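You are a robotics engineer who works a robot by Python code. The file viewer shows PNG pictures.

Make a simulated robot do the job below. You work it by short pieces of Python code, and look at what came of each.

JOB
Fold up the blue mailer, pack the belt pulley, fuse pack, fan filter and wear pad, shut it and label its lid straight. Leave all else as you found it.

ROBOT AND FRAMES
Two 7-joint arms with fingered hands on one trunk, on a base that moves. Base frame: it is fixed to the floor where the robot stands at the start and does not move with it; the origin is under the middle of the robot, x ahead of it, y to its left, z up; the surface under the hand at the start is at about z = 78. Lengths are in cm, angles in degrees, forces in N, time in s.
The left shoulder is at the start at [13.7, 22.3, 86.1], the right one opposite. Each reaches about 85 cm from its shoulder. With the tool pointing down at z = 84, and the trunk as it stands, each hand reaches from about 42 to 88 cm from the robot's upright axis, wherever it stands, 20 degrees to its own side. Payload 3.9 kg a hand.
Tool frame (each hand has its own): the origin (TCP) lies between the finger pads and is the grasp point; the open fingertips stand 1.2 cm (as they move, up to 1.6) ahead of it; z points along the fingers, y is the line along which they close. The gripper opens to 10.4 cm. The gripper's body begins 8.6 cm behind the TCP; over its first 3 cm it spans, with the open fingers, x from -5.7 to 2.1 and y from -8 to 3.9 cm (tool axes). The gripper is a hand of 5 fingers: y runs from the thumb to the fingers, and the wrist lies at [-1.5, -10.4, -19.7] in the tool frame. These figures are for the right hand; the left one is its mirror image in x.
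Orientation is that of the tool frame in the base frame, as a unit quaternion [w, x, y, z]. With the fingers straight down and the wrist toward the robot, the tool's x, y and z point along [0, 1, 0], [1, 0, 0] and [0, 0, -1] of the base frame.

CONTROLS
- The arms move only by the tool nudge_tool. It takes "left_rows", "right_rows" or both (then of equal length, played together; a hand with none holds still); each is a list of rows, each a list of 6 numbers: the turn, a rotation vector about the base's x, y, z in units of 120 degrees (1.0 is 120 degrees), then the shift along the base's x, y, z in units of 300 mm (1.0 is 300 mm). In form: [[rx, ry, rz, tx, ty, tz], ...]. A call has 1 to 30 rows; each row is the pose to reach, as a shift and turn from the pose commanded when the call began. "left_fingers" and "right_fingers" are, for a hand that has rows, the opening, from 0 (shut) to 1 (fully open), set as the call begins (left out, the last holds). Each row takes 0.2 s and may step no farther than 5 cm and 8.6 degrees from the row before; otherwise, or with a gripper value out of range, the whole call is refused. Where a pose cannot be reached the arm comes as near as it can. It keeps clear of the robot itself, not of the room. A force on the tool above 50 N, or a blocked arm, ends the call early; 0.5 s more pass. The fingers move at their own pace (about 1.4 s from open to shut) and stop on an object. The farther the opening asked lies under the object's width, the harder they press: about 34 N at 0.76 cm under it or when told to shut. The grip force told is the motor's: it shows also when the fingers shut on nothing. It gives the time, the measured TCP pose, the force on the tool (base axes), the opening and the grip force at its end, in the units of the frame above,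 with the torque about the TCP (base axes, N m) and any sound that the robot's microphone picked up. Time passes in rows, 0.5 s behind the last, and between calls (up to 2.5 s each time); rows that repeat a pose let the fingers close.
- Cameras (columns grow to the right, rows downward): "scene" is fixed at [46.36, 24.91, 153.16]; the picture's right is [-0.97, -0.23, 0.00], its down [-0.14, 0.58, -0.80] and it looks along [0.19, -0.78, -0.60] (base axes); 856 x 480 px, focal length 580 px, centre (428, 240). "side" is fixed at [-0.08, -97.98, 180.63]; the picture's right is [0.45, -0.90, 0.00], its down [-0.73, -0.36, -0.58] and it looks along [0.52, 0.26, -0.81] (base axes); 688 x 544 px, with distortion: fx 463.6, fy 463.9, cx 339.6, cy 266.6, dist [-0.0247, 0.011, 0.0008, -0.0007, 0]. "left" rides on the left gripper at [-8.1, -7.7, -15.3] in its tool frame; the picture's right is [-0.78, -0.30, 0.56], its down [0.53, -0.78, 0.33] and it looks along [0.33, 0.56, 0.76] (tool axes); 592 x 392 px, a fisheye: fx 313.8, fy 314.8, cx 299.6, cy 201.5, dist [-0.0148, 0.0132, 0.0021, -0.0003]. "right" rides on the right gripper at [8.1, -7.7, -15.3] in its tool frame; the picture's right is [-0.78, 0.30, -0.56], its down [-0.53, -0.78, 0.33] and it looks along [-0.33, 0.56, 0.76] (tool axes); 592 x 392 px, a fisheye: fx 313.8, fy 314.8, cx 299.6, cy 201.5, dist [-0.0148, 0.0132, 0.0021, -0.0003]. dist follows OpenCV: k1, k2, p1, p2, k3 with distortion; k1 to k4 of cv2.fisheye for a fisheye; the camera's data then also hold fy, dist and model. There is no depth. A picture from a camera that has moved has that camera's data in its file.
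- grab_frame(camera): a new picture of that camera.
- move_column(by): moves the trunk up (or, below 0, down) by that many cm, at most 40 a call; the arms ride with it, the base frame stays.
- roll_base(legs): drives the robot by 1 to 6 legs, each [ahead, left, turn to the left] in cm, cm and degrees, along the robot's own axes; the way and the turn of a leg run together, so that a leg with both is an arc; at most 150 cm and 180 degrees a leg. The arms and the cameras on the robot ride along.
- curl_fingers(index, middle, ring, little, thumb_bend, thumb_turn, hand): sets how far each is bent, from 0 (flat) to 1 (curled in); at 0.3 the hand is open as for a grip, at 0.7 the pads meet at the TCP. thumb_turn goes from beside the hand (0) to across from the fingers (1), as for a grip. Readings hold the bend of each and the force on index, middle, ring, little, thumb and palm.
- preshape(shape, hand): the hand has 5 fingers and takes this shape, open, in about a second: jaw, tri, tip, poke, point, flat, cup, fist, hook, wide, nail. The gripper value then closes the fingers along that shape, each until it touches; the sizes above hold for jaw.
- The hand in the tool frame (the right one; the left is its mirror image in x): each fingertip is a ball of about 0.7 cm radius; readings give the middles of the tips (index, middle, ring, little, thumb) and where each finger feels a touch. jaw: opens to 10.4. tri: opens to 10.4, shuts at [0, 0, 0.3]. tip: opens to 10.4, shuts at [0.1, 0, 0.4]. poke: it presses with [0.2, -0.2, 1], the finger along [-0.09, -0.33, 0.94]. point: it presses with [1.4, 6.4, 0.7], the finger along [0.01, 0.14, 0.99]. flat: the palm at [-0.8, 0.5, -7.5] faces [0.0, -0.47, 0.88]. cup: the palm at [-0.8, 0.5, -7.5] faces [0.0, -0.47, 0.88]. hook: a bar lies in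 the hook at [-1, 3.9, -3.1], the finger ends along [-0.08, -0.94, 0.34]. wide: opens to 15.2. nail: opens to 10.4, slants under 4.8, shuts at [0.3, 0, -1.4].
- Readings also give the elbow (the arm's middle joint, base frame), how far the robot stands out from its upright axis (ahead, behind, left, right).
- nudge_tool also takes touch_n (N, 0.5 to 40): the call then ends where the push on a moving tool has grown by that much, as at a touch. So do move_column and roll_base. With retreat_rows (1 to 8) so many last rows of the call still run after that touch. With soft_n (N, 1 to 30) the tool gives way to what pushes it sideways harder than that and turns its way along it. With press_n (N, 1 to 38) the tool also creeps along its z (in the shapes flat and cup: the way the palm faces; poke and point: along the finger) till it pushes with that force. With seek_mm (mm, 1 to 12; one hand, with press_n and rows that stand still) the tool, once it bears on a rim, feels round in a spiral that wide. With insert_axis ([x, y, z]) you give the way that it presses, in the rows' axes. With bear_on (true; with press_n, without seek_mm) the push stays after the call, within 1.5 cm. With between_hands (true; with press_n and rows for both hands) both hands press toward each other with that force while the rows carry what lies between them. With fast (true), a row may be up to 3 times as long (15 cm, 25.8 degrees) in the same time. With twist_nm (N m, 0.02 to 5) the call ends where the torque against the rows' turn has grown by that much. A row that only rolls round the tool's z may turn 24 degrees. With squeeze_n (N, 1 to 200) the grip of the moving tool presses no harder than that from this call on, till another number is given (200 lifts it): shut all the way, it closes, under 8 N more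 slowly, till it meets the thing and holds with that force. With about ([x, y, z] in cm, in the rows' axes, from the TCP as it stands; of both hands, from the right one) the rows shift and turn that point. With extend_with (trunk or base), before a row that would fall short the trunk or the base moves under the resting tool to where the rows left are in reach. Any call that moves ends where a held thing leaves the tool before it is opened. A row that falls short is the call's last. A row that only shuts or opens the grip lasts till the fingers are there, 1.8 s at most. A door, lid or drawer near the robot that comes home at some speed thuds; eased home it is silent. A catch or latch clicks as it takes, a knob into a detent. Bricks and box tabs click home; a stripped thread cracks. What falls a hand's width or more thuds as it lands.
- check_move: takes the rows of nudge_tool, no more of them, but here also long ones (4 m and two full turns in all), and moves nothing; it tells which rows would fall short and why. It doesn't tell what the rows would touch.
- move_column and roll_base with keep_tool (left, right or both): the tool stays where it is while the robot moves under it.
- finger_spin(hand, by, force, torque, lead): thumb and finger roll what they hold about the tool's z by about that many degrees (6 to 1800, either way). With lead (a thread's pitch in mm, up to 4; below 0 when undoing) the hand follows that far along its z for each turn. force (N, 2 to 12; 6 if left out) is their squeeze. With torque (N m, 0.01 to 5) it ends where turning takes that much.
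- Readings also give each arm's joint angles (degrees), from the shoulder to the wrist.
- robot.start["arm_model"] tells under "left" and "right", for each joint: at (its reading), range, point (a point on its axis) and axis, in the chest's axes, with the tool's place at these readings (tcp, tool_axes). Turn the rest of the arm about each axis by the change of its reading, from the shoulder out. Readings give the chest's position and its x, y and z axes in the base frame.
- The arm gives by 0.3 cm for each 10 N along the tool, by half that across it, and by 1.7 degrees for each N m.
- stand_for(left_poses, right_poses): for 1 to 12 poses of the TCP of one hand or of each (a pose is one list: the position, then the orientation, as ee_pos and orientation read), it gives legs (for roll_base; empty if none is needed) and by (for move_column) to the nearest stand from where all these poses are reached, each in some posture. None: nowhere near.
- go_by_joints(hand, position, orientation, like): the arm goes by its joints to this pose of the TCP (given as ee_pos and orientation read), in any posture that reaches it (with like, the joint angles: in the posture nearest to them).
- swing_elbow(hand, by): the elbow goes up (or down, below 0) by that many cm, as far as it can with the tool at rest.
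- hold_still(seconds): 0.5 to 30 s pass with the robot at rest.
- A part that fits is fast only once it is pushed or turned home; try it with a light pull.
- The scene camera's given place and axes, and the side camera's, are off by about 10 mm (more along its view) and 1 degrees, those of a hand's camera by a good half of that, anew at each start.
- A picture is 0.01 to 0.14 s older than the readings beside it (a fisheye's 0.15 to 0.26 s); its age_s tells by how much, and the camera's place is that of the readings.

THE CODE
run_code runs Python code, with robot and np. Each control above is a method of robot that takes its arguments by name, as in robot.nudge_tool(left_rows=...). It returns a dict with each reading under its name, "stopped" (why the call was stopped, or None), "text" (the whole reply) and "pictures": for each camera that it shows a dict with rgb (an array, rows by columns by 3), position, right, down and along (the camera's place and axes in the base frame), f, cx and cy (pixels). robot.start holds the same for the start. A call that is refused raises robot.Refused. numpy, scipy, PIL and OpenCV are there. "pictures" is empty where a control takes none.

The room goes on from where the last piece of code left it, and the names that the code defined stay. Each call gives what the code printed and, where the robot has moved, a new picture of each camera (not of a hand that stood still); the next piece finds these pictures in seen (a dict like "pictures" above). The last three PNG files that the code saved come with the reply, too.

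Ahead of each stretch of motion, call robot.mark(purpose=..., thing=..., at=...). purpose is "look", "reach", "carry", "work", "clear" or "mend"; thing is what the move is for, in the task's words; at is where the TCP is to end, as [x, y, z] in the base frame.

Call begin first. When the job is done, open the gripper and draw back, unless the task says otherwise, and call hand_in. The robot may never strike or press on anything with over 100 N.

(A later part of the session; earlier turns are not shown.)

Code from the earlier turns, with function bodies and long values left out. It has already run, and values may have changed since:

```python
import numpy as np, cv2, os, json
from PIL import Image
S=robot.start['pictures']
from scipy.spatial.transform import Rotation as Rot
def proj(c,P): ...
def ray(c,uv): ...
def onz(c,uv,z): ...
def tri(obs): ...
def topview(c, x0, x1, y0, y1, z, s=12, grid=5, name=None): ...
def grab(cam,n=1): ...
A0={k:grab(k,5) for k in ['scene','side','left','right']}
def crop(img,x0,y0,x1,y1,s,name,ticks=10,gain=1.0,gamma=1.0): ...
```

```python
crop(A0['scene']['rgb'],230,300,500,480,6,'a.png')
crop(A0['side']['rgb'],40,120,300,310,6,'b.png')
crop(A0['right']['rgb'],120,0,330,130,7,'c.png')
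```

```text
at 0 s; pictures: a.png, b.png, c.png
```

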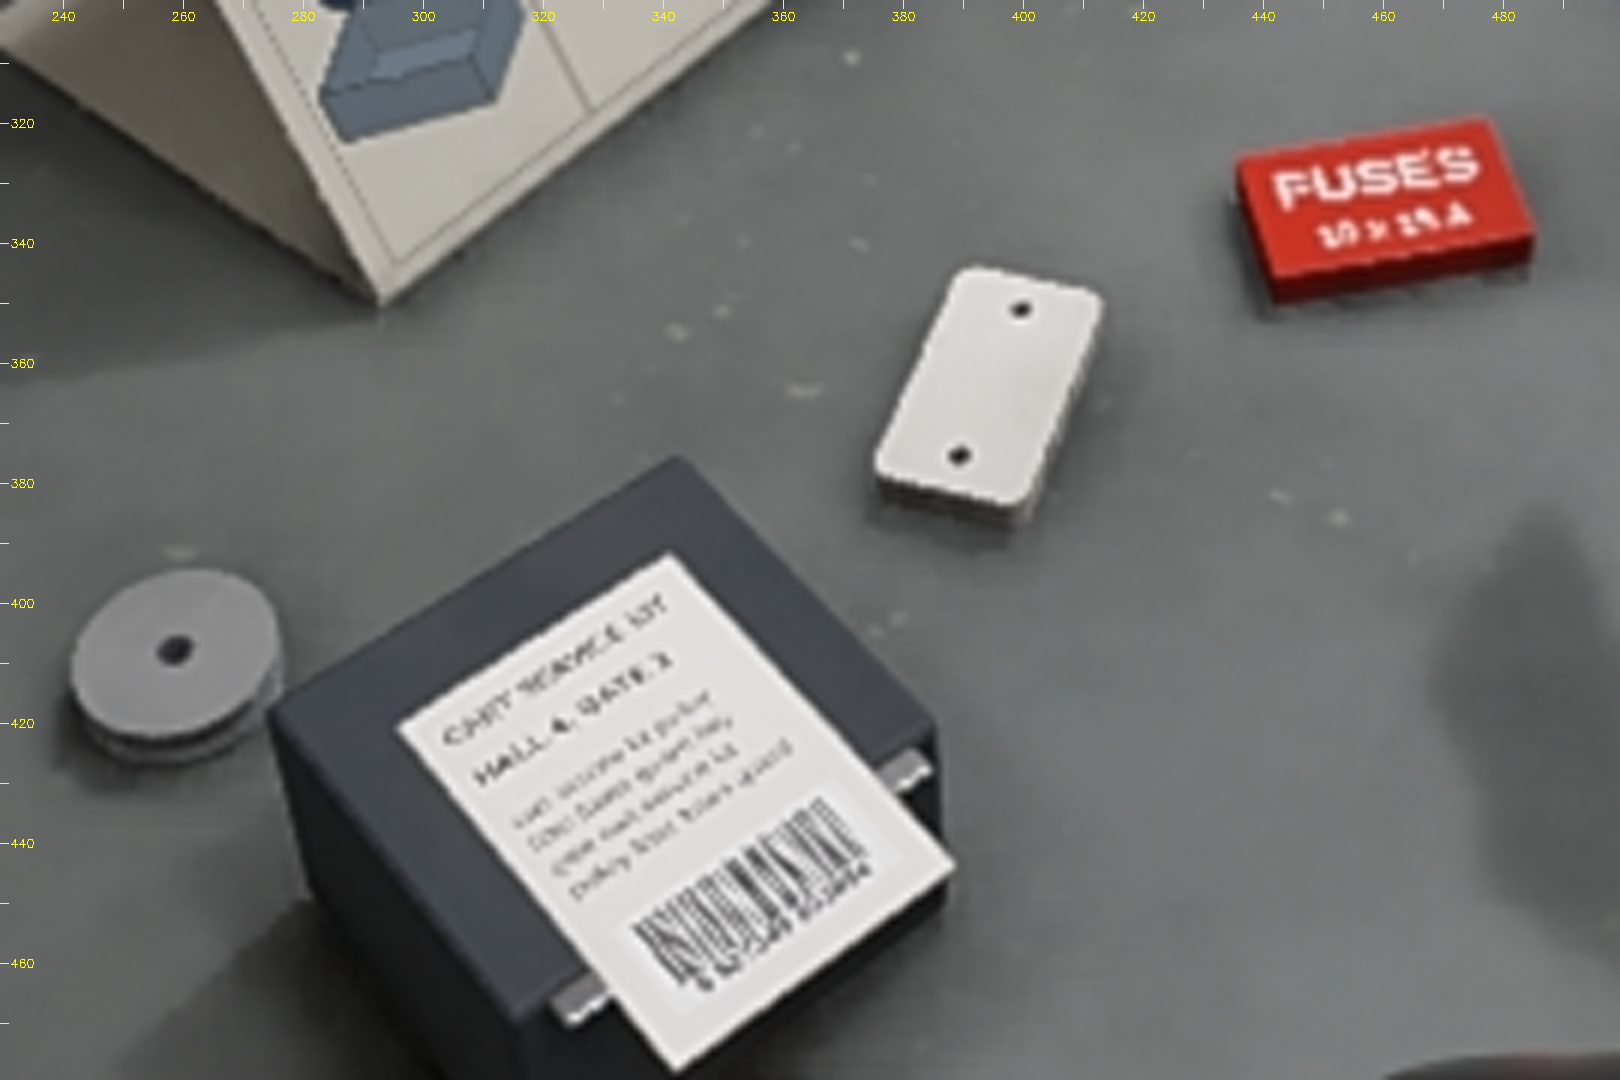

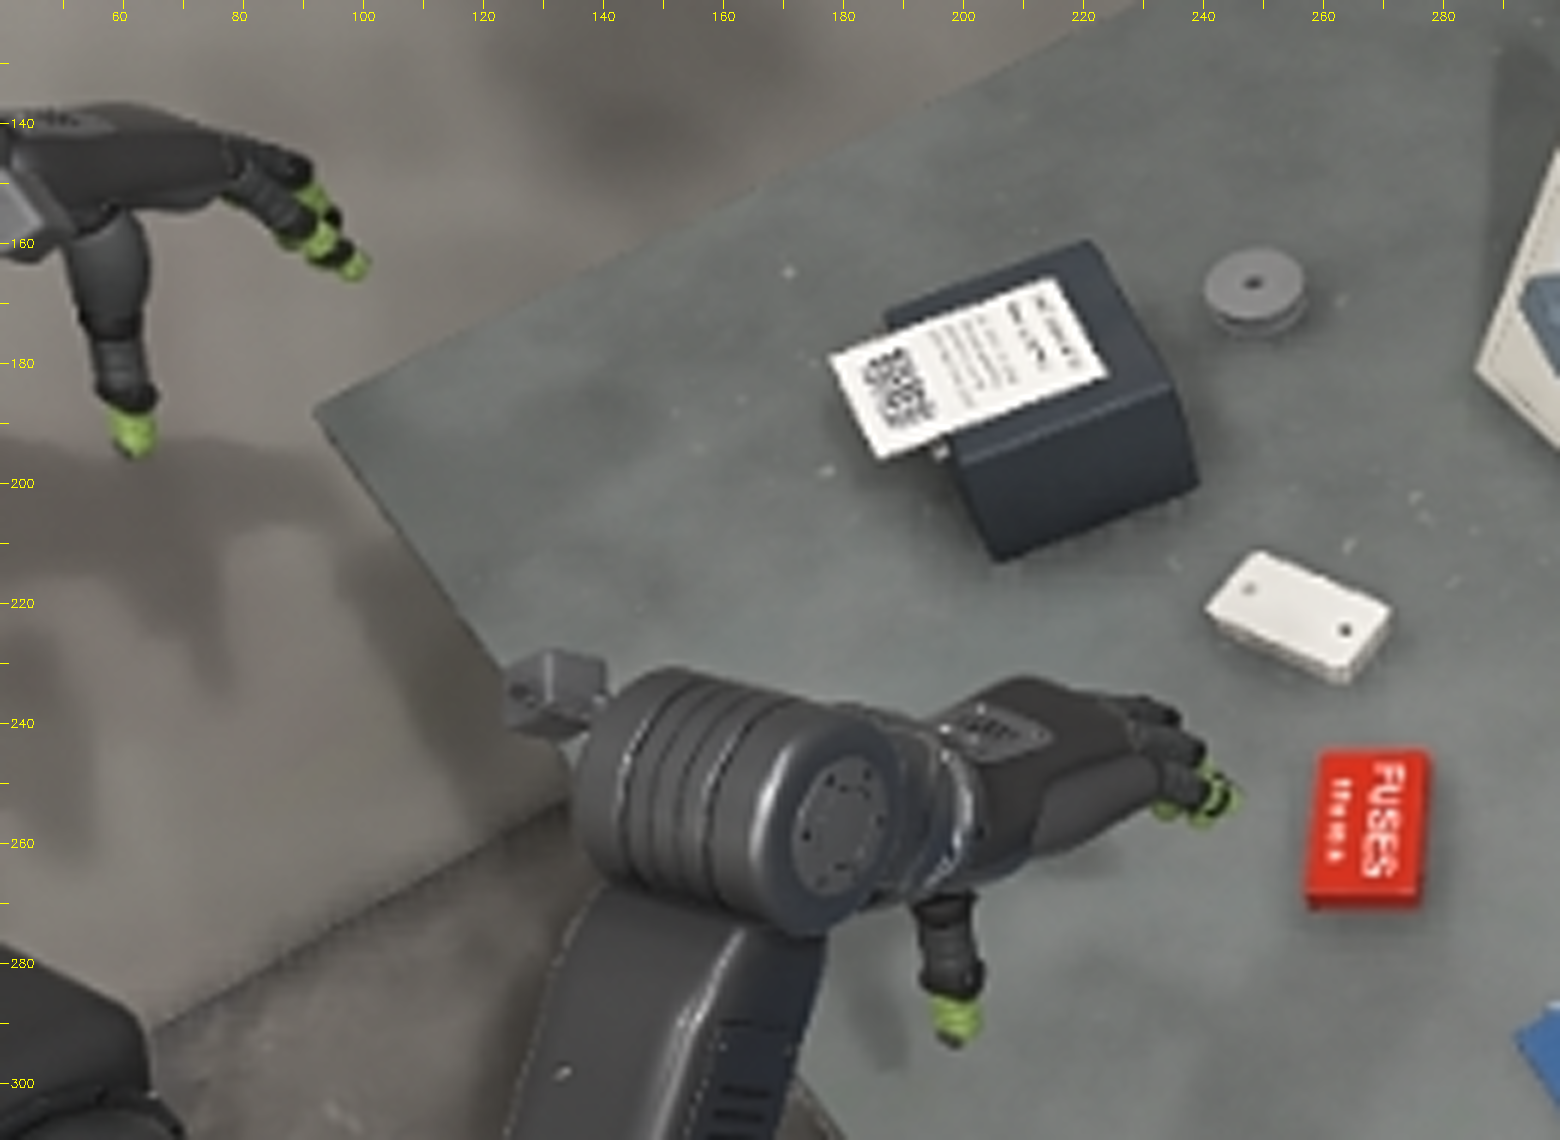

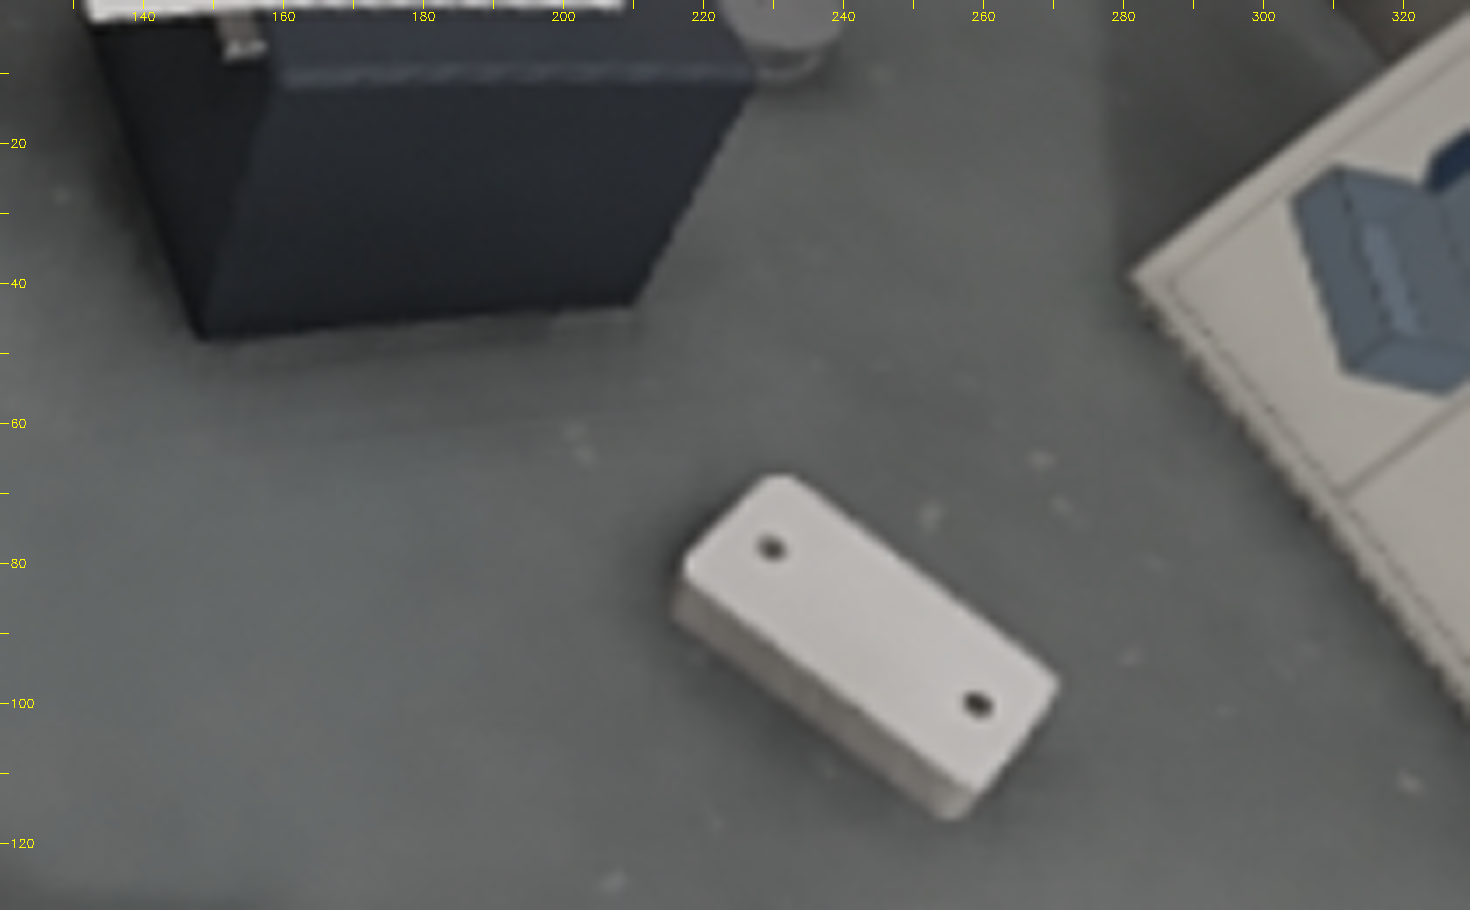

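```python
crop(A0['left']['rgb'],350,0,592,130,6,'a.png')
crop(A0['side']['rgb'],0,230,330,544,4,'b.png',gamma=0.6)
crop(A0['left']['rgb'],150,140,592,392,3,'c.png',gamma=0.7)
```

```text
at 0 s; pictures: a.png, b.png, c.png
```

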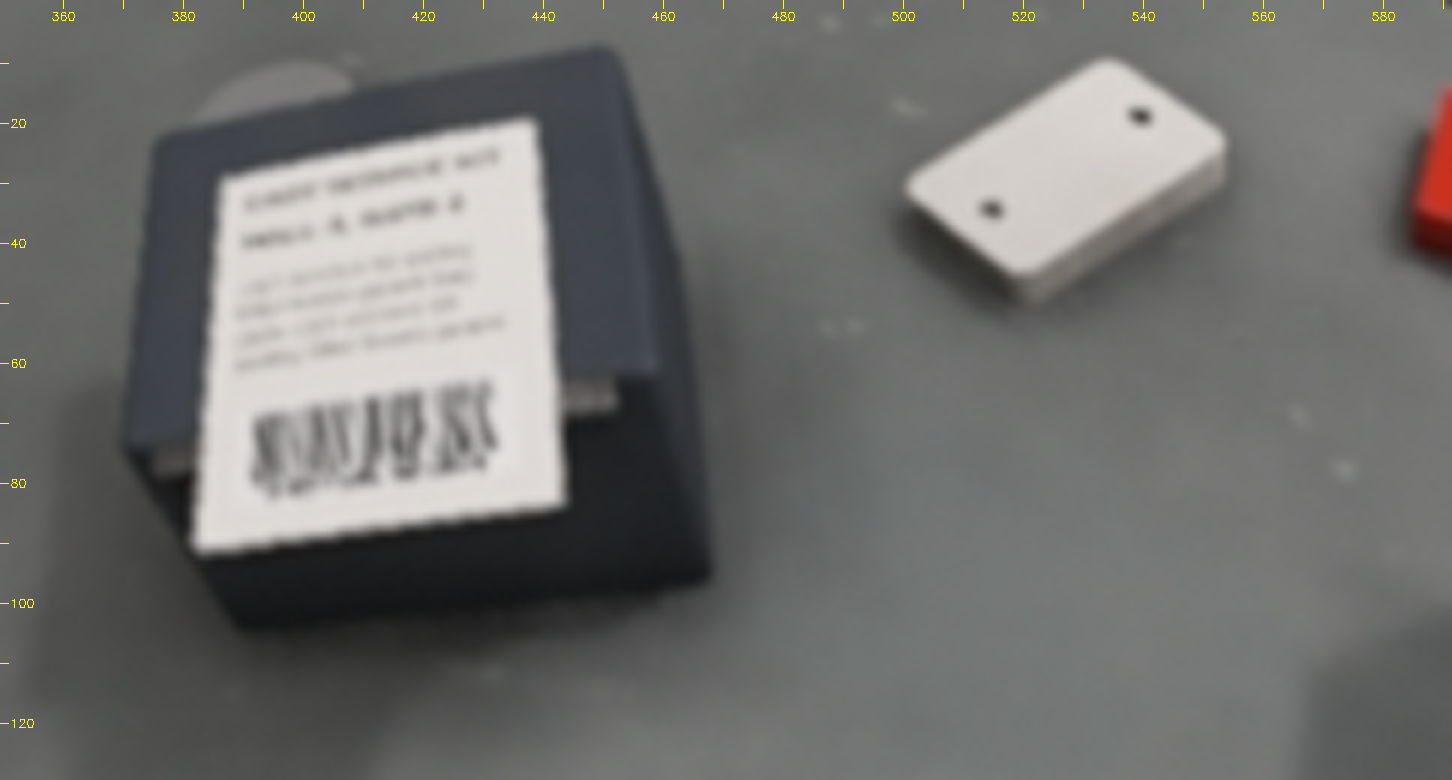

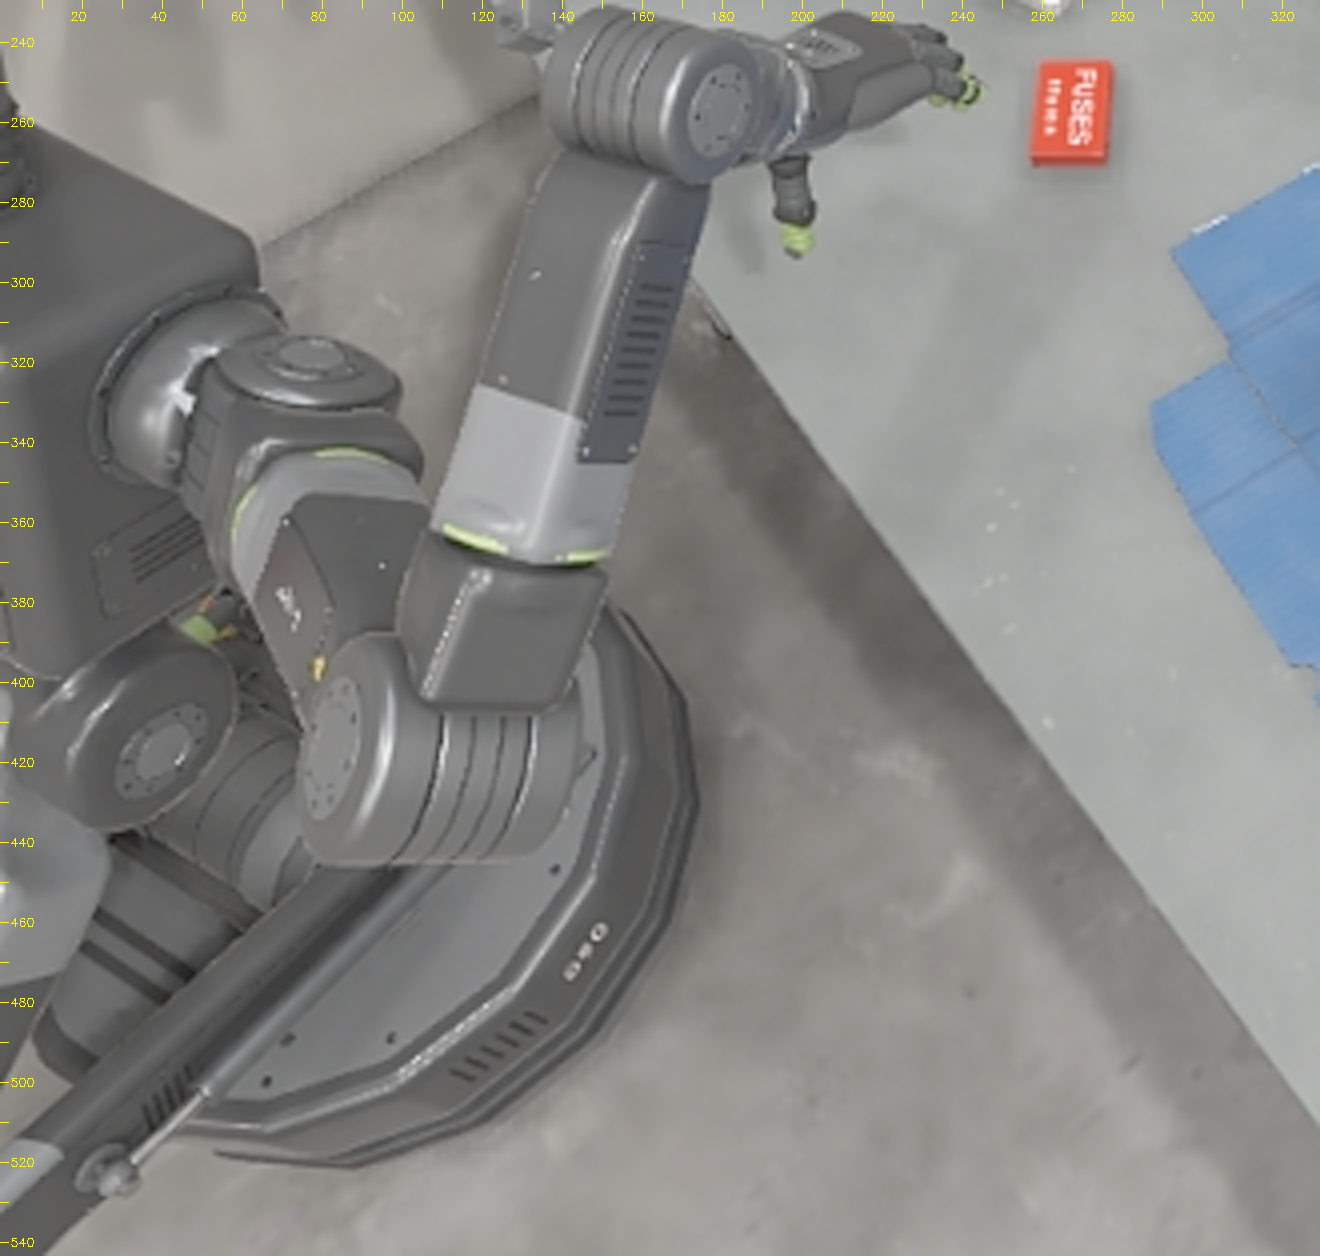

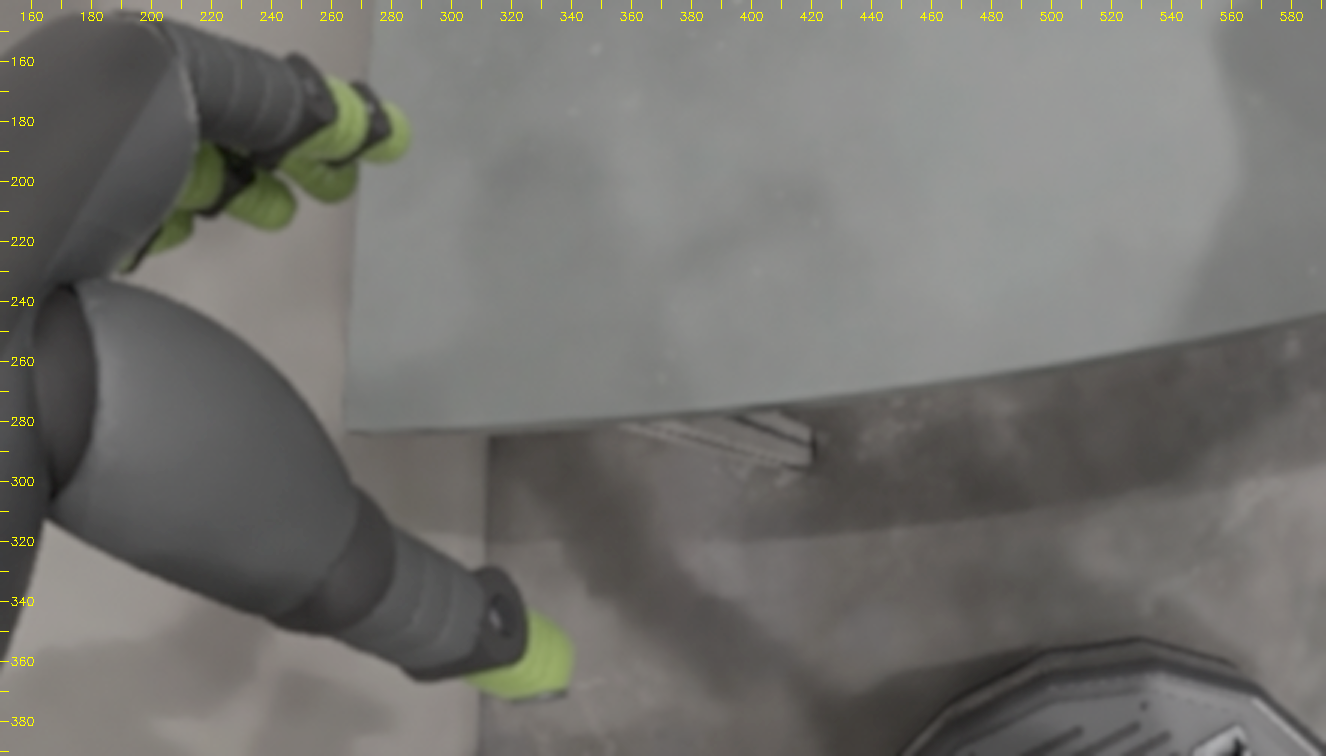

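```python
from scipy.optimize import least_squares
def Rq(q): return Rot.from_quat([q[1],q[2],q[3],q[0]]).as_matrix()
def qR(R):
    q=Rot.from_matrix(R).as_quat();return [float(q[3]),float(q[0]),float(q[1]),float(q[2])]
def tips(st,h): return np.array(st[h+'_ee_pos'])+np.array(st[h+'_fingertips'])@Rq(st[h+'_orientation']).T
def P(x0,y0,s): return lambda X,Y:np.array([x0+X/s-.5,y0+Y/s-.5])
sc1=P(405,120,6);sd1=P(280,250,6);r1=P(240,130,5);sc2=P(230,300,6);sd2=P(40,120,6);r2=P(120,0,7);l1=P(350,0,6);l2=P(150,140,3)
# name:(plane flag, obs)
OB={
'BL':(1,dict(scene=sc1(530,678),side=sd1(587,348))),
'BR':(1,dict(scene=sc1(897,423),side=sd1(980,820))),
'FL':(1,dict(side=sd1(267,550),right=r1(670,1090))),
'LHL':(1,dict(scene=sc1(378,590),side=sd1(742,270))),
'LHR':(1,dict(scene=sc1(740,362),side=sd1(1119,695))),
'LTR':(1,dict(scene=sc1(445,245),side=sd1(1388,490))),
'DFR':(1,dict(scene=sc1(594,211),side=sd1(1463,657))),
'ILB':(1,dict(scene=sc1(252,889),side=sd1(358,97))),
'ILF':(1,dict(scene=sc1(598,1091),side=sd1(75,258),right=r1(401,631))),
'IRB':(1,dict(scene=sc1(1118,288),side=sd1(1267,1193))),
'EFL':(1,dict(scene=sc1(930,1052),side=sd1(45,488))),
'FTL':(1,dict(scene=sc1(1095,965),side=sd1(105,652),right=r1(527,1275))),
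'slotLB':(1,dict(scene=sc1(622,713),side=sd1(518,403))),
'slotRB':(1,dict(scene=sc1(973,460),side=sd1(892,863))),
'slotLF':(1,dict(side=sd1(350,506),right=r1(745,1017))),
'cardR':(0,dict(scene=sc1(198,712),side=sd1(585,103))),
'cardL':(0,dict(scene=sc2(381,305),side=sd2(1476,370),right=r2(1130,275))),
'padh1':(0,dict(scene=sc2(959,455),side=sd2(1249,589),right=r2(771,548),left=l1(991,209))),
'padh2':(0,dict(scene=sc2(1021,309),side=sd2(1345,629),right=r2(978,704),left=l1(1141,116))),
'pul':(0,dict(scene=sc2(175,650),side=sd2(1253,284))),
'lab_bl':(0,dict(scene=sc2(396,728),side=sd2(1054,277),left=l1(220,179))),
'lab_br':(0,dict(scene=sc2(669,552),side=sd2(1109,375),left=l1(536,118))),
'lab_fr':(0,dict(scene=sc2(957,868),side=sd2(879,459),left=l1(567,506),right=r2(90,22))),
'lab_fl':(0,dict(scene=sc2(677,1074),side=sd2(828,357),left=l1(193,554))),
'fuse_bl':(0,dict(scene=sc2(1235,158),side=sd2(1430,750),right=r1(243,93))),
'fuse_fl':(0,dict(scene=sc2(1275,278),side=sd2(1322,751),right=r1(88,57))),
'fuse_br':(0,dict(scene=sc2(1489,117),side=sd2(1421,893),right=r1(263,353))),
'fuse_fr':(0,dict(scene=sc2(1535,232),side=sd2(1307,893),right=r1(88,333))),
'tabFL':(2,dict(side=sd2(312,411),left=l2(342,430))),
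'speck1':(2,dict(scene=sc2(1339,517),left=l1(1344,469),right=r2(612,881))),
'speck2':(2,dict(scene=sc2(805,390),right=r2(930,517),side=sd2(1350,545),left=l1(906,106))),
}
TR=tips(robot.start,'right');TL=tips(robot.start,'left')
KN=[('scene',TR[4],sc1(1258,997)),('scene',TR[0],sc1(793,948)),('side',TR[4],sd2(956,1020)),('side',TL[4],sd2(133,434)),('side',TL[0],sd2(353,264)),
    ('right',TR[0],r1(378,292)),('right',TR[1],r1(460,362)),('right',TR[2],r1(563,408)),('right',TR[4],r1(122,1130)),
    ('left',TL[0],l2(384,135)),('left',TL[1],l2(331,176)),('left',TL[2],l2(271,205)),('left',TL[4],l2(530,657))]
def adj(c,p):
    c=dict(c);R=Rot.from_rotvec(np.radians(p[3:6])).as_matrix();c['position']=c['position']+p[:3]
    M=np.array([c['right'],c['down'],c['along']]);u,_,vt=np.linalg.svd(M);M=u@vt
    c['right'],c['down'],c['along']=M@R.T;return c
cams=['scene','side','left','right'];names=list(OB)
X0=np.array([tri([(A0[k],uv) for k,uv in OB[n][1].items()])[0] for n in names])
def res(v):
    C={k:adj(A0[k],v[6*i:6*i+6]) for i,k in enumerate(cams)};zt=v[24];X=v[25:].reshape(-1,3);r=[]
    for i,k in enumerate(cams):
        s=1 if i<2 else .6
        r+=list(v[6*i:6*i+3]/(1.0*s))+list(v[6*i+3:6*i+6]/(0.8*s))
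    for n,x in zip(names,X):
        for k,uv in OB[n][1].items(): r+=list((proj(C[k],x)[0]-uv)/0.5)
        if OB[n][0]==1: r.append((x[2]-zt-0.2)/0.05)
        if OB[n][0]==2: r.append((x[2]-zt)/0.05)
    for k,x,uv in KN: r+=list((proj(C[k],x)[0]-uv)/(0.7 if k in('scene','side') else 2.5))
    r.append((zt-78)/1.0)
    return np.array(r)
sol=least_squares(res,np.r_[np.zeros(24),78,X0.ravel()],loss='soft_l1')
v=sol.x;np.set_printoptions(precision=2,suppress=True,linewidth=150)
CAL={k:v[6*i:6*i+6] for i,k in enumerate(cams)};print(CAL,v[24])
C0={k:adj(A0[k],CAL[k]) for k in cams}
XB=dict(zip(names,v[25:].reshape(-1,3)))
for n in names: print(n,XB[n],[round(float(np.linalg.norm(proj(C0[k],XB[n])[0]-uv)),1) for k,uv in OB[n][1].items()])
for k,x,uv in KN: print(k,proj(C0[k],x)[0]-uv)
```

```text
{'scene': array([-0.78,  1.04,  1.48, -0.3 ,  0.15,  0.28]), 'side': array([-0.7 ,  0.01, -0.22, -0.07,  0.58,  0.09]), 'left': array([ 0.18, -0.32, -0.5 ,  0.02,  0.13,  0.17]), 'right': array([-0.03, -0.11,  0.4 ,  0.47,  0.06,  0.64])} 78.17700441729123
BL [ 56.39 -79.71  78.38] [0.2, 0.2]
BR [  44.25 -101.46   78.37] [0.3, 0.3]
FL [ 42.12 -71.85  78.36] [0.3, 0.2]
LHL [ 62.95 -84.09  78.38] [0.1, 0.1]
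LHR [  51.28 -104.68   78.38] [0.5, 0.5]
LTR [  65.03 -111.82   78.37] [0.4, 0.4]
DFR [  59.01 -116.41   78.38] [0.3, 0.1]
ILB [ 63.78 -65.16  78.37] [0.1, 0.1]
ILF [ 50.73 -57.96  78.35] [0.5, 0.3, 0.3]
IRB [  35.67 -115.15   78.38] [0.1, 0.1]
EFL [ 40.55 -62.43  78.36] [0.3, 0.2]
FTL [ 35.46 -68.22  78.37] [0.4, 0.5, 0.3]
slotLB [ 52.73 -78.23  78.39] [0.4, 0.2]
slotRB [ 41.1  -99.09  78.39] [0.3, 0.1]
slotLF [ 45.27 -74.18  78.4 ] [0.6, 0.4]
cardR [ 67.88 -74.5   78.51] [0.1, 0.1]
cardL [ 84.82 -36.14  78.7 ] [0.3, 0.2, 0.4]
padh1 [ 66.67 -34.26  79.38] [0.2, 0.3, 0.1, 0.1]
padh2 [ 66.47 -39.83  79.41] [0.3, 0.3, 0.2, 0.2]
pul [ 84.42 -22.93  79.69] [0.1, 0.2]
lab_bl [ 75.31 -18.24  85.7 ] [0.1, 0.1, 0.2]
lab_br [ 70.95 -24.6   85.65] [0.2, 0.1, 0.2]
lab_fr [ 61.56 -17.99  85.5 ] [0.1, 0.2, 0.1, 0.1]
lab_fl [ 65.88 -11.66  85.63] [0.1, 0.1, 0.1]
fuse_bl [ 61.94 -47.13  79.49] [0.1, 0.2, 0.1]
fuse_fl [ 59.69 -42.76  79.43] [0.1, 0.2, 0.1]
fuse_br [ 54.89 -50.77  79.43] [0.5, 0.6, 0.4]
fuse_fr [ 52.6  -46.35  79.28] [0.8, 0.4, 0.8]
tabFL [56.3  16.86 78.18] [0.3, 0.1]
speck1 [ 56.33 -35.75  78.19] [0.5, 0.4, 9.9]
speck2 [ 72.   -36.41  78.19] [0.2, 0.2, 0.1, 0.4]
scene [-0.07  0.46]
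scene [ 0.29 -0.45]
side [0.32 0.07]
side [0.49 0.08]
side [-0.47  0.09]
right [0.19 0.69]
right [ 1.12 -1.38]
right [ 0.07 -0.02]
right [ 0.06 -0.78]
left [-0.56  1.31]
left [-0.46  0.01]
left [-0.35 -0.03]
left [0.16 0.33]
at 0 s; pictures: none, as the robot has not moved
```

```python
def rect(c,O,ex,ey,u0,u1,v0,v1,s=20,grid=1,name=None,gain=1,lab=2):
    # picture right = ex (u), picture up = ey (v)
    W=int((u1-u0)*s);H=int((v1-v0)*s)
    us=u0+(np.arange(W)+.5)/s;vs=v1-(np.arange(H)+.5)/s
    V,U=np.meshgrid(vs,us,indexing='ij')
    Pw=np.asarray(O)+U.ravel()[:,None]*np.asarray(ex)+V.ravel()[:,None]*np.asarray(ey)
    uv=proj(c,Pw).astype(np.float32)
    im=cv2.remap(c['rgb'],uv[:,0].reshape(H,W),uv[:,1].reshape(H,W),cv2.INTER_CUBIC)
    im=np.clip(im*float(gain),0,255).astype(np.uint8)
    if grid:
        for u in np.arange(np.ceil(u0/grid)*grid,u1,grid):
            for v_ in np.arange(np.ceil(v0/grid)*grid,v1,grid):
                big=(round(u)%5==0 and round(v_)%5==0 and abs(u-round(u))<1e-6 and abs(v_-round(v_))<1e-6)
                cv2.circle(im,(int((u-u0)*s),int((v1-v_)*s)),2 if big else 0,(255,255,0),-1)
        for u in range(int(np.ceil(u0/lab))*lab,int(u1)+1,lab): cv2.putText(im,str(u),(int((u-u0)*s)-8,12),0,0.4,(255,255,0),1)
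        for v_ in range(int(np.ceil(v0/lab))*lab,int(v1)+1,lab): cv2.putText(im,str(v_),(2,int((v1-v_)*s)+4),0,0.4,(255,255,0),1)
    if name: Image.fromarray(im).save(name)
    return im
ZT=78.18
FR_=onz(C0['side'],sd1(638,1062),78.38)[0]
O0=(XB['BL']+XB['BR']+XB['FL']+FR_)/4
eu=(XB['BR']-XB['BL'])+(FR_-XB['FL']);eu[2]=0;eu/=np.linalg.norm(eu);ev=np.cross([0,0,1],eu)
print(O0,eu,ev,np.degrees(np.arctan2(ev[1],ev[0])))
for n in names: print(n,np.array([(XB[n]-O0)@eu,(XB[n]-O0)@ev,XB[n][2]-ZT]))
rect(C0['side'],O0,eu,ev,-32,32,-20,42,s=24,name='a.png',gain=1.3);
# table edges
for uv in [(178.5,302),(329,509),(92,188)]: p=onz(C0['side'],uv,ZT)[0];print('front',p,(p-O0)@eu,(p-O0)@ev)
for uv in [(465,251),(539,311),(687,427),(282,99)]: p=onz(C0['side'],uv,ZT)[0];print('back',p,(p-O0)@eu,(p-O0)@ev)
```

```text
[ 43.2  -86.61  78.37] [-0.49 -0.87  0.  ] [ 0.87 -0.49  0.  ] -29.22479437133097
BL [-12.46   8.14   0.2 ]
BR [12.45  8.17  0.19]
FL [-12.35  -8.14   0.18]
LHL [-11.84  16.01   0.2 ]
LHR [11.82 15.87  0.2 ]
LTR [11.34 31.36  0.19]
DFR [18.29 28.35  0.2 ]
ILB [-28.76   7.49   0.19]
ILF [-28.68  -7.41   0.17]
IRB [28.58  7.36  0.2 ]
EFL [-19.81 -14.11   0.18]
FTL [-12.27 -15.73   0.19]
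slotLB [-11.96   4.23   0.21]
slotRB [11.91  4.26  0.21]
slotLF [-11.86  -4.26   0.22]
cardR [-22.62  15.63   0.33]
cardL [-64.37  11.68   0.52]
padh1 [-57.15  -5.08   1.2 ]
padh2 [-52.19  -2.53   1.23]
pul [-75.7    4.89   1.51]
lab_bl [-75.34  -5.35   7.52]
lab_br [-67.67  -6.06   7.47]
lab_fr [-68.84 -17.48   7.32]
lab_fl [-76.48 -16.8    7.45]
fuse_bl [-43.6   -2.92   1.31]
fuse_fl [-46.32  -7.02   1.25]
fuse_br [-36.98  -7.3    1.25]
fuse_fr [-39.73 -11.45   1.1 ]
tabFL [-96.7  -39.08  -0.  ]
speck1 [-50.79 -13.37   0.01]
speck2 [-57.87   0.63   0.01]
front [ 35.3  -33.25  78.18] -42.71399334626644 -32.94084480837981
front [ 10.24 -89.74  78.18] 18.8257561984468 -27.22933531701714
front [56.27 16.64 78.18] -96.48562658134163 -39.00362314905349
back [ 83.86 -94.11  78.18] -13.305797511157248 39.14842049882769
back [  73.87 -116.84   78.18] 11.403999603182118 41.528619185107
back [  59.16 -152.61   78.18] 49.81168389606677 46.152622925049045
back [121.27 -13.13  78.18] -102.24324122062944 32.258754082207346
at 0 s; pictures: a.png
```

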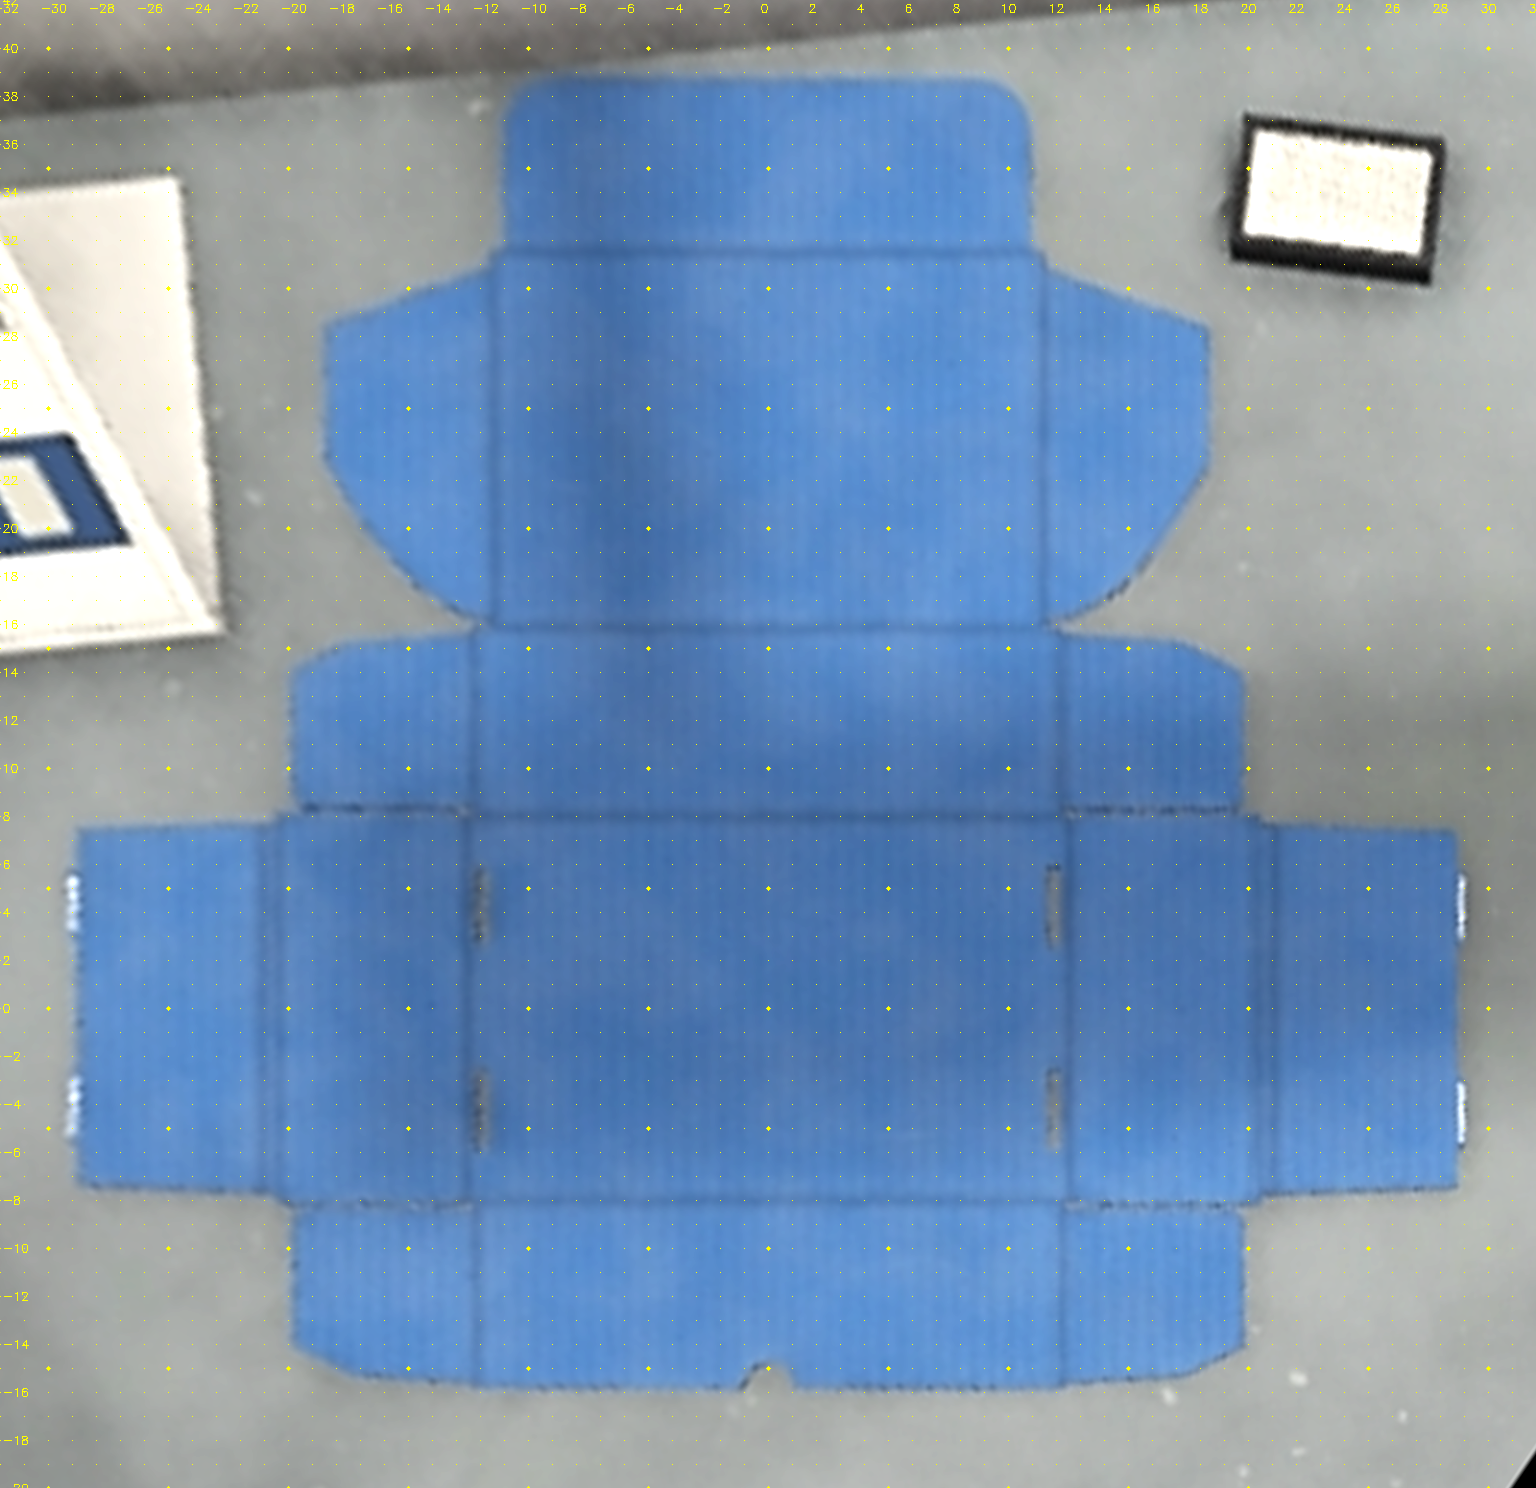

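```python
AM=robot.start['arm_model']
def rod(a,t):
    K=np.array([[0,-a[2],a[1]],[a[2],0,-a[0]],[-a[1],a[0],0]]);return np.eye(3)+np.sin(t)*K+(1-np.cos(t))*K@K
MOD={}
for h in ['left','right']:
    m=AM[h];ax=np.array(m['axis']);ax/=np.linalg.norm(ax,axis=1)[:,None];T=np.array(m['tool_axes']).T;u_,_,vt=np.linalg.svd(T)
    MOD[h]=dict(at=np.array(m['at']),ax=ax,pt=np.array(m['point']),tcp=np.array(m['tcp']),T=u_@vt,rng=np.array(m['range']))
def fk(h,q,chest=None):
    m=MOD[h];R=np.eye(3);t=np.zeros(3);pts=[];axs=[]
    if chest is not None: t=np.array(chest[0],float);R=np.array(chest[1],float)
    for i in range(7):
        pts.append(R@m['pt'][i]+t);axs.append(R@m['ax'][i])
        Ri=rod(m['ax'][i],np.radians(q[i]-m['at'][i]));t=t+R@(m['pt'][i]-Ri@m['pt'][i]);R=R@Ri
    return R@m['tcp']+t,R@m['T'],np.array(pts),np.array(axs)
def chest_of(st): return (np.array(st['chest position']),np.array(st['chest axes']).T)
for h in MOD:
    p,R,pts,axs=fk(h,robot.start[h+'_joint angles'],chest_of(robot.start));print(h,p,robot.start[h+'_ee_pos']);print(pts)
    print('wrist in tool',R.T@(pts[5]-p),R.T@(pts[6]-p),R.T@axs[6])
    p,R,pts,axs=fk(h,np.zeros(7));print('zero',p);print(R);print(np.c_[pts,axs])
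for uv in [(174,430),(171,404),(160,385),(168,458),(150,486),(120,510),(88,521)]:
    print([np.round(onz(C0['side'],uv,z)[0],1).tolist()+[round(float(np.hypot(*onz(C0['side'],uv,z)[0][:2])),1)] for z in (5,15,25)])
crop(A0['scene']['rgb'],540,100,856,480,4,'a.png',gamma=0.6)
crop(A0['side']['rgb'],560,400,688,544,5,'b.png',gamma=0.6)
```

```text
left [46.44 -0.2  99.03] [46.6, -0.36, 98.68]
[[ 13.76  15.32  86.11]
 [ 13.76  22.27  86.11]
 [ 21.59  24.58  91.58]
 [ 39.71  28.22 105.3 ]
 [ 39.57  19.79 110.42]
 [ 35.95   1.32 118.72]
 [ 39.27   1.32 114.34]]
wrist in tool [  1.5  -10.44 -19.72] [  1.5   -7.13 -15.33] [-0.  -0.6 -0.8]
zero [  0.47  20.83 -85.09]
[[ 0.   0.8 -0.6]
 [ 1.  -0.  -0. ]
 [-0.  -0.6 -0.8]]
[[  3.78  15.52  -0.04  -0.    -1.     0.  ]
 [  3.78  22.47  -0.06   1.    -0.     0.  ]
 [  3.81  22.45  -9.88  -0.     0.     1.  ]
 [  5.87  22.41 -32.8   -0.    -1.     0.  ]
 [  3.89  22.4  -42.48  -0.     0.     1.  ]
 [  3.95  22.36 -63.05  -0.    -1.     0.  ]
 [  3.96  22.36 -68.54  -0.     0.     1.  ]]
right [ 39.42 -46.21  96.15] [39.57, -46.39, 95.86]
[[ 13.76 -15.39  86.11]
 [ 13.76 -22.34  86.12]
 [ 10.14 -30.65  89.89]
 [  3.29 -50.2   99.94]
 [ 11.27 -50.54 105.74]
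 [ 28.94 -47.71 115.86]
 [ 32.26 -47.71 111.47]]
wrist in tool [ -1.51 -10.45 -19.73] [ -1.5   -7.14 -15.34] [0.  0.6 0.8]
zero [  0.46 -20.77 -85.01]
[[ 0.   0.8 -0.6]
 [ 1.  -0.  -0. ]
 [-0.  -0.6 -0.8]]
[[  3.76 -15.19   0.01  -0.    -1.     0.  ]
 [  3.76 -22.14   0.03  -1.     0.    -0.  ]
 [  3.78 -22.15  -9.8    0.    -0.    -1.  ]
 [  5.85 -22.19 -32.72  -0.    -1.     0.  ]
 [  3.87 -22.21 -42.4    0.    -0.    -1.  ]
 [  3.93 -22.23 -62.96  -0.    -1.     0.  ]
 [  3.94 -22.25 -68.45   0.    -0.    -1.  ]]
[[15.7, -20.1, 5.0, 25.5], [14.8, -24.5, 15.0, 28.6], [13.8, -28.9, 25.0, 32.1]]
[[23.1, -12.8, 5.0, 26.4], [21.7, -17.7, 15.0, 28.0], [20.4, -22.5, 25.0, 30.4]]
[[27.2, -4.1, 5.0, 27.6], [25.6, -9.5, 15.0, 27.3], [24.0, -14.8, 25.0, 28.3]]
[[6.8, -24.4, 5.0, 25.3], [6.3, -28.6, 15.0, 29.3], [5.9, -32.8, 25.0, 33.3]]
[[-3.5, -24.6, 5.0, 24.9], [-3.4, -28.8, 15.0, 29.0], [-3.2, -33.0, 25.0, 33.1]]
[[-14.1, -20.4, 5.0, 24.8], [-13.3, -24.8, 15.0, 28.2], [-12.6, -29.2, 25.0, 31.8]]
[[-21.6, -13.0, 5.0, 25.2], [-20.4, -17.9, 15.0, 27.1], [-19.2, -22.7, 25.0, 29.7]]
at 0 s; pictures: a.png, b.png
```

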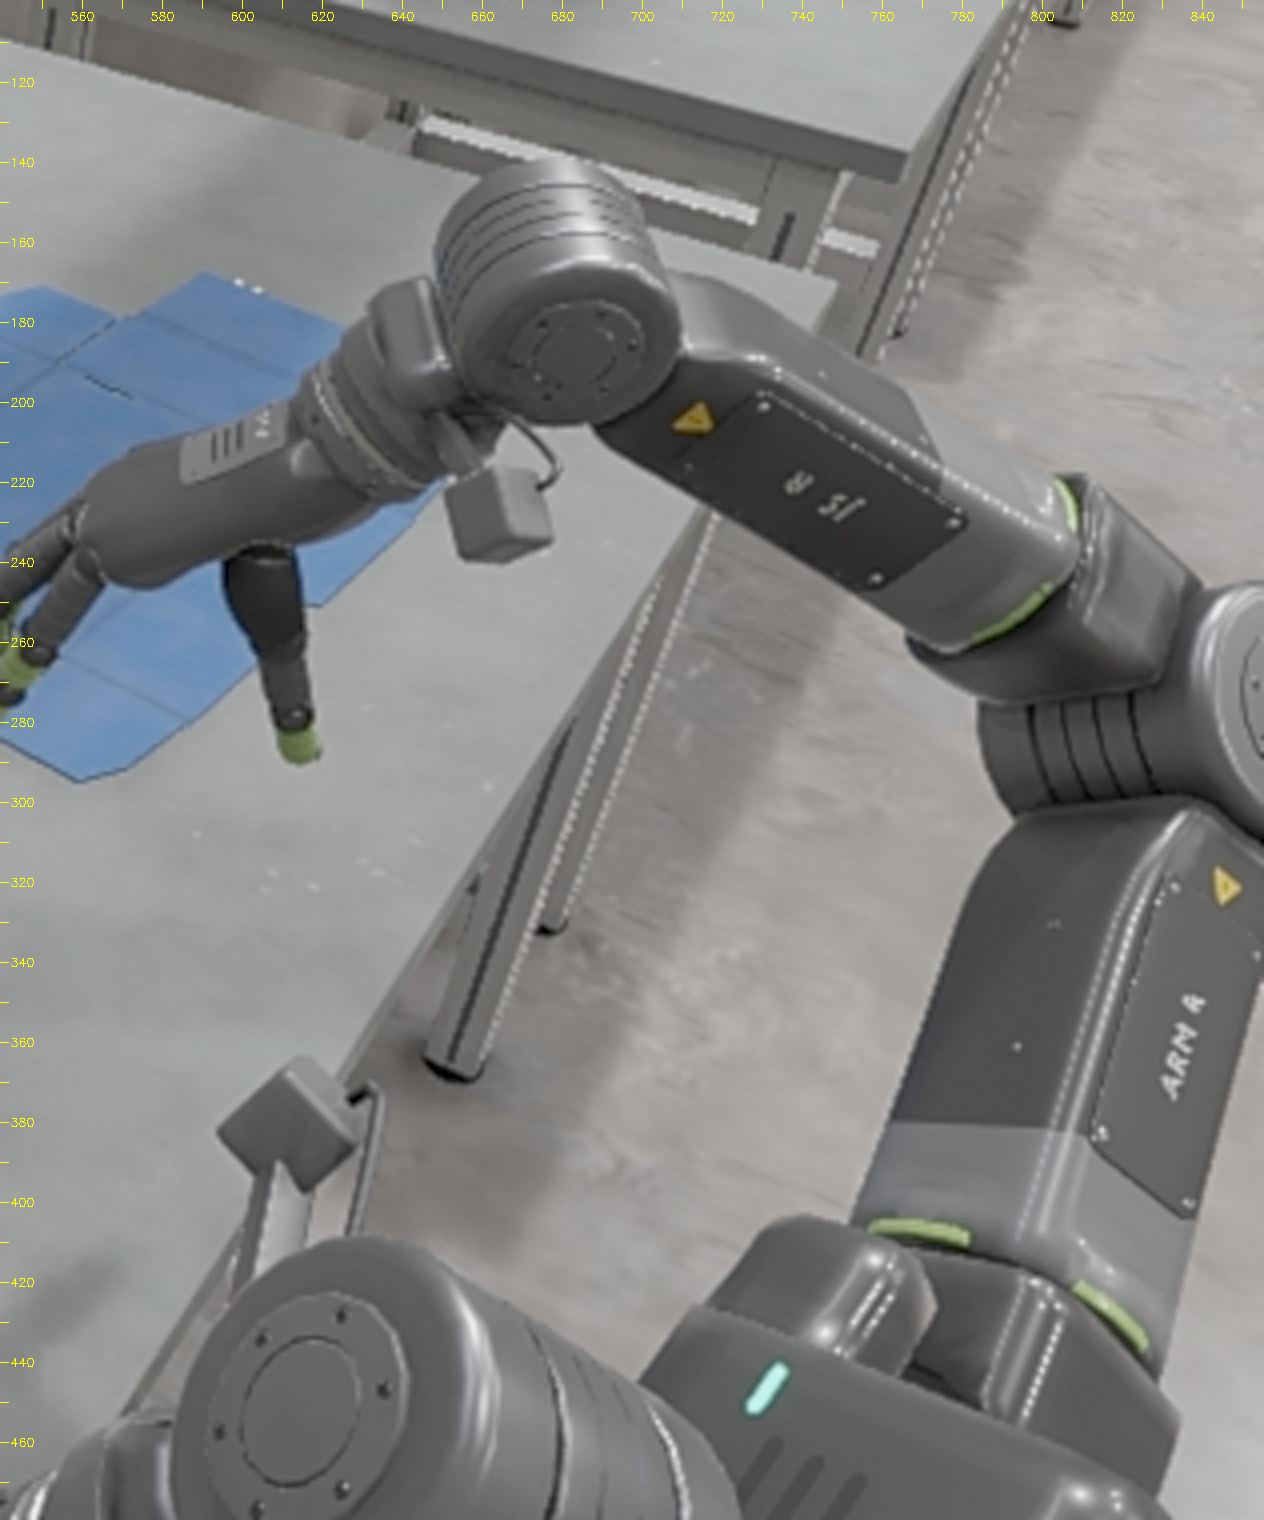

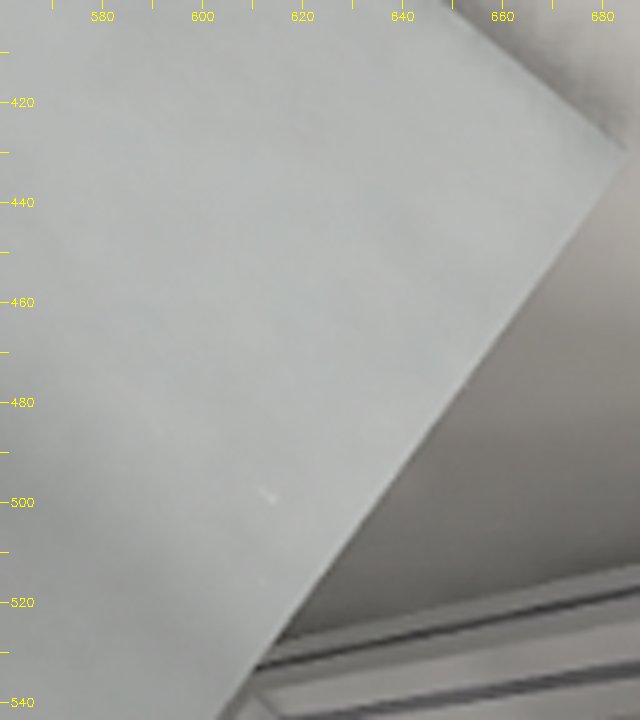

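```python
def onplane(c,uv,p0,n):
    D=ray(c,uv);t=((np.asarray(p0)-c['position'])@n)/(D@n);return c['position']+D*t[:,None]
st=robot.start;Rr=Rq(st['right_orientation']);pr=np.array(st['right_ee_pos'])
for n,uv,x in [('itip',(793,948),.6),('idip',(822,918),.7),('ipip',(868,857),.9),('imcp',(945,725),1.2),('ttip',(1258,997),0),('tip',(1250,957),0),('tmcp',(1228,850),0),('tbase',(1200,710),0),('wrist',(1330,480),-1.5)]:
    p=onplane(C0['scene'],sc1(*uv),pr+Rr[:,0]*x,Rr[:,0])[0];print(n,Rr.T@(p-pr))
# side views of both hands in their tool y-z planes
im1=rect(C0['scene'],pr+Rr[:,0]*0.6,Rr[:,1],-Rr[:,2],-18,12,-4,26,s=24,gain=1.8)
Rl=Rq(st['left_orientation']);pl=np.array(st['left_ee_pos'])
im2=rect(C0['side'],pl-Rl[:,0]*0.6,Rl[:,1],-Rl[:,2],-18,12,-4,26,s=24,gain=1.8)
Image.fromarray(np.hstack([im1,im2])).save('a.png')
crop(A0['right']['rgb'],240,320,310,385,14,'b.png',gamma=0.6)
crop(A0['right']['rgb'],295,155,385,230,12,'c.png',gamma=0.6)
```

```text
itip [0.6  5.85 0.38]
idip [ 0.7   5.24 -0.84]
ipip [ 0.9   4.34 -3.2 ]
imcp [ 1.2   3.03 -7.84]
ttip [ 0.   -5.9   0.11]
tip [ 0.   -5.47 -1.15]
tmcp [ 0.   -4.33 -4.41]
tbase [ 0.   -2.92 -8.5 ]
wrist [ -1.5   -4.82 -14.49]
at 0 s; pictures: a.png, b.png, c.png
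```

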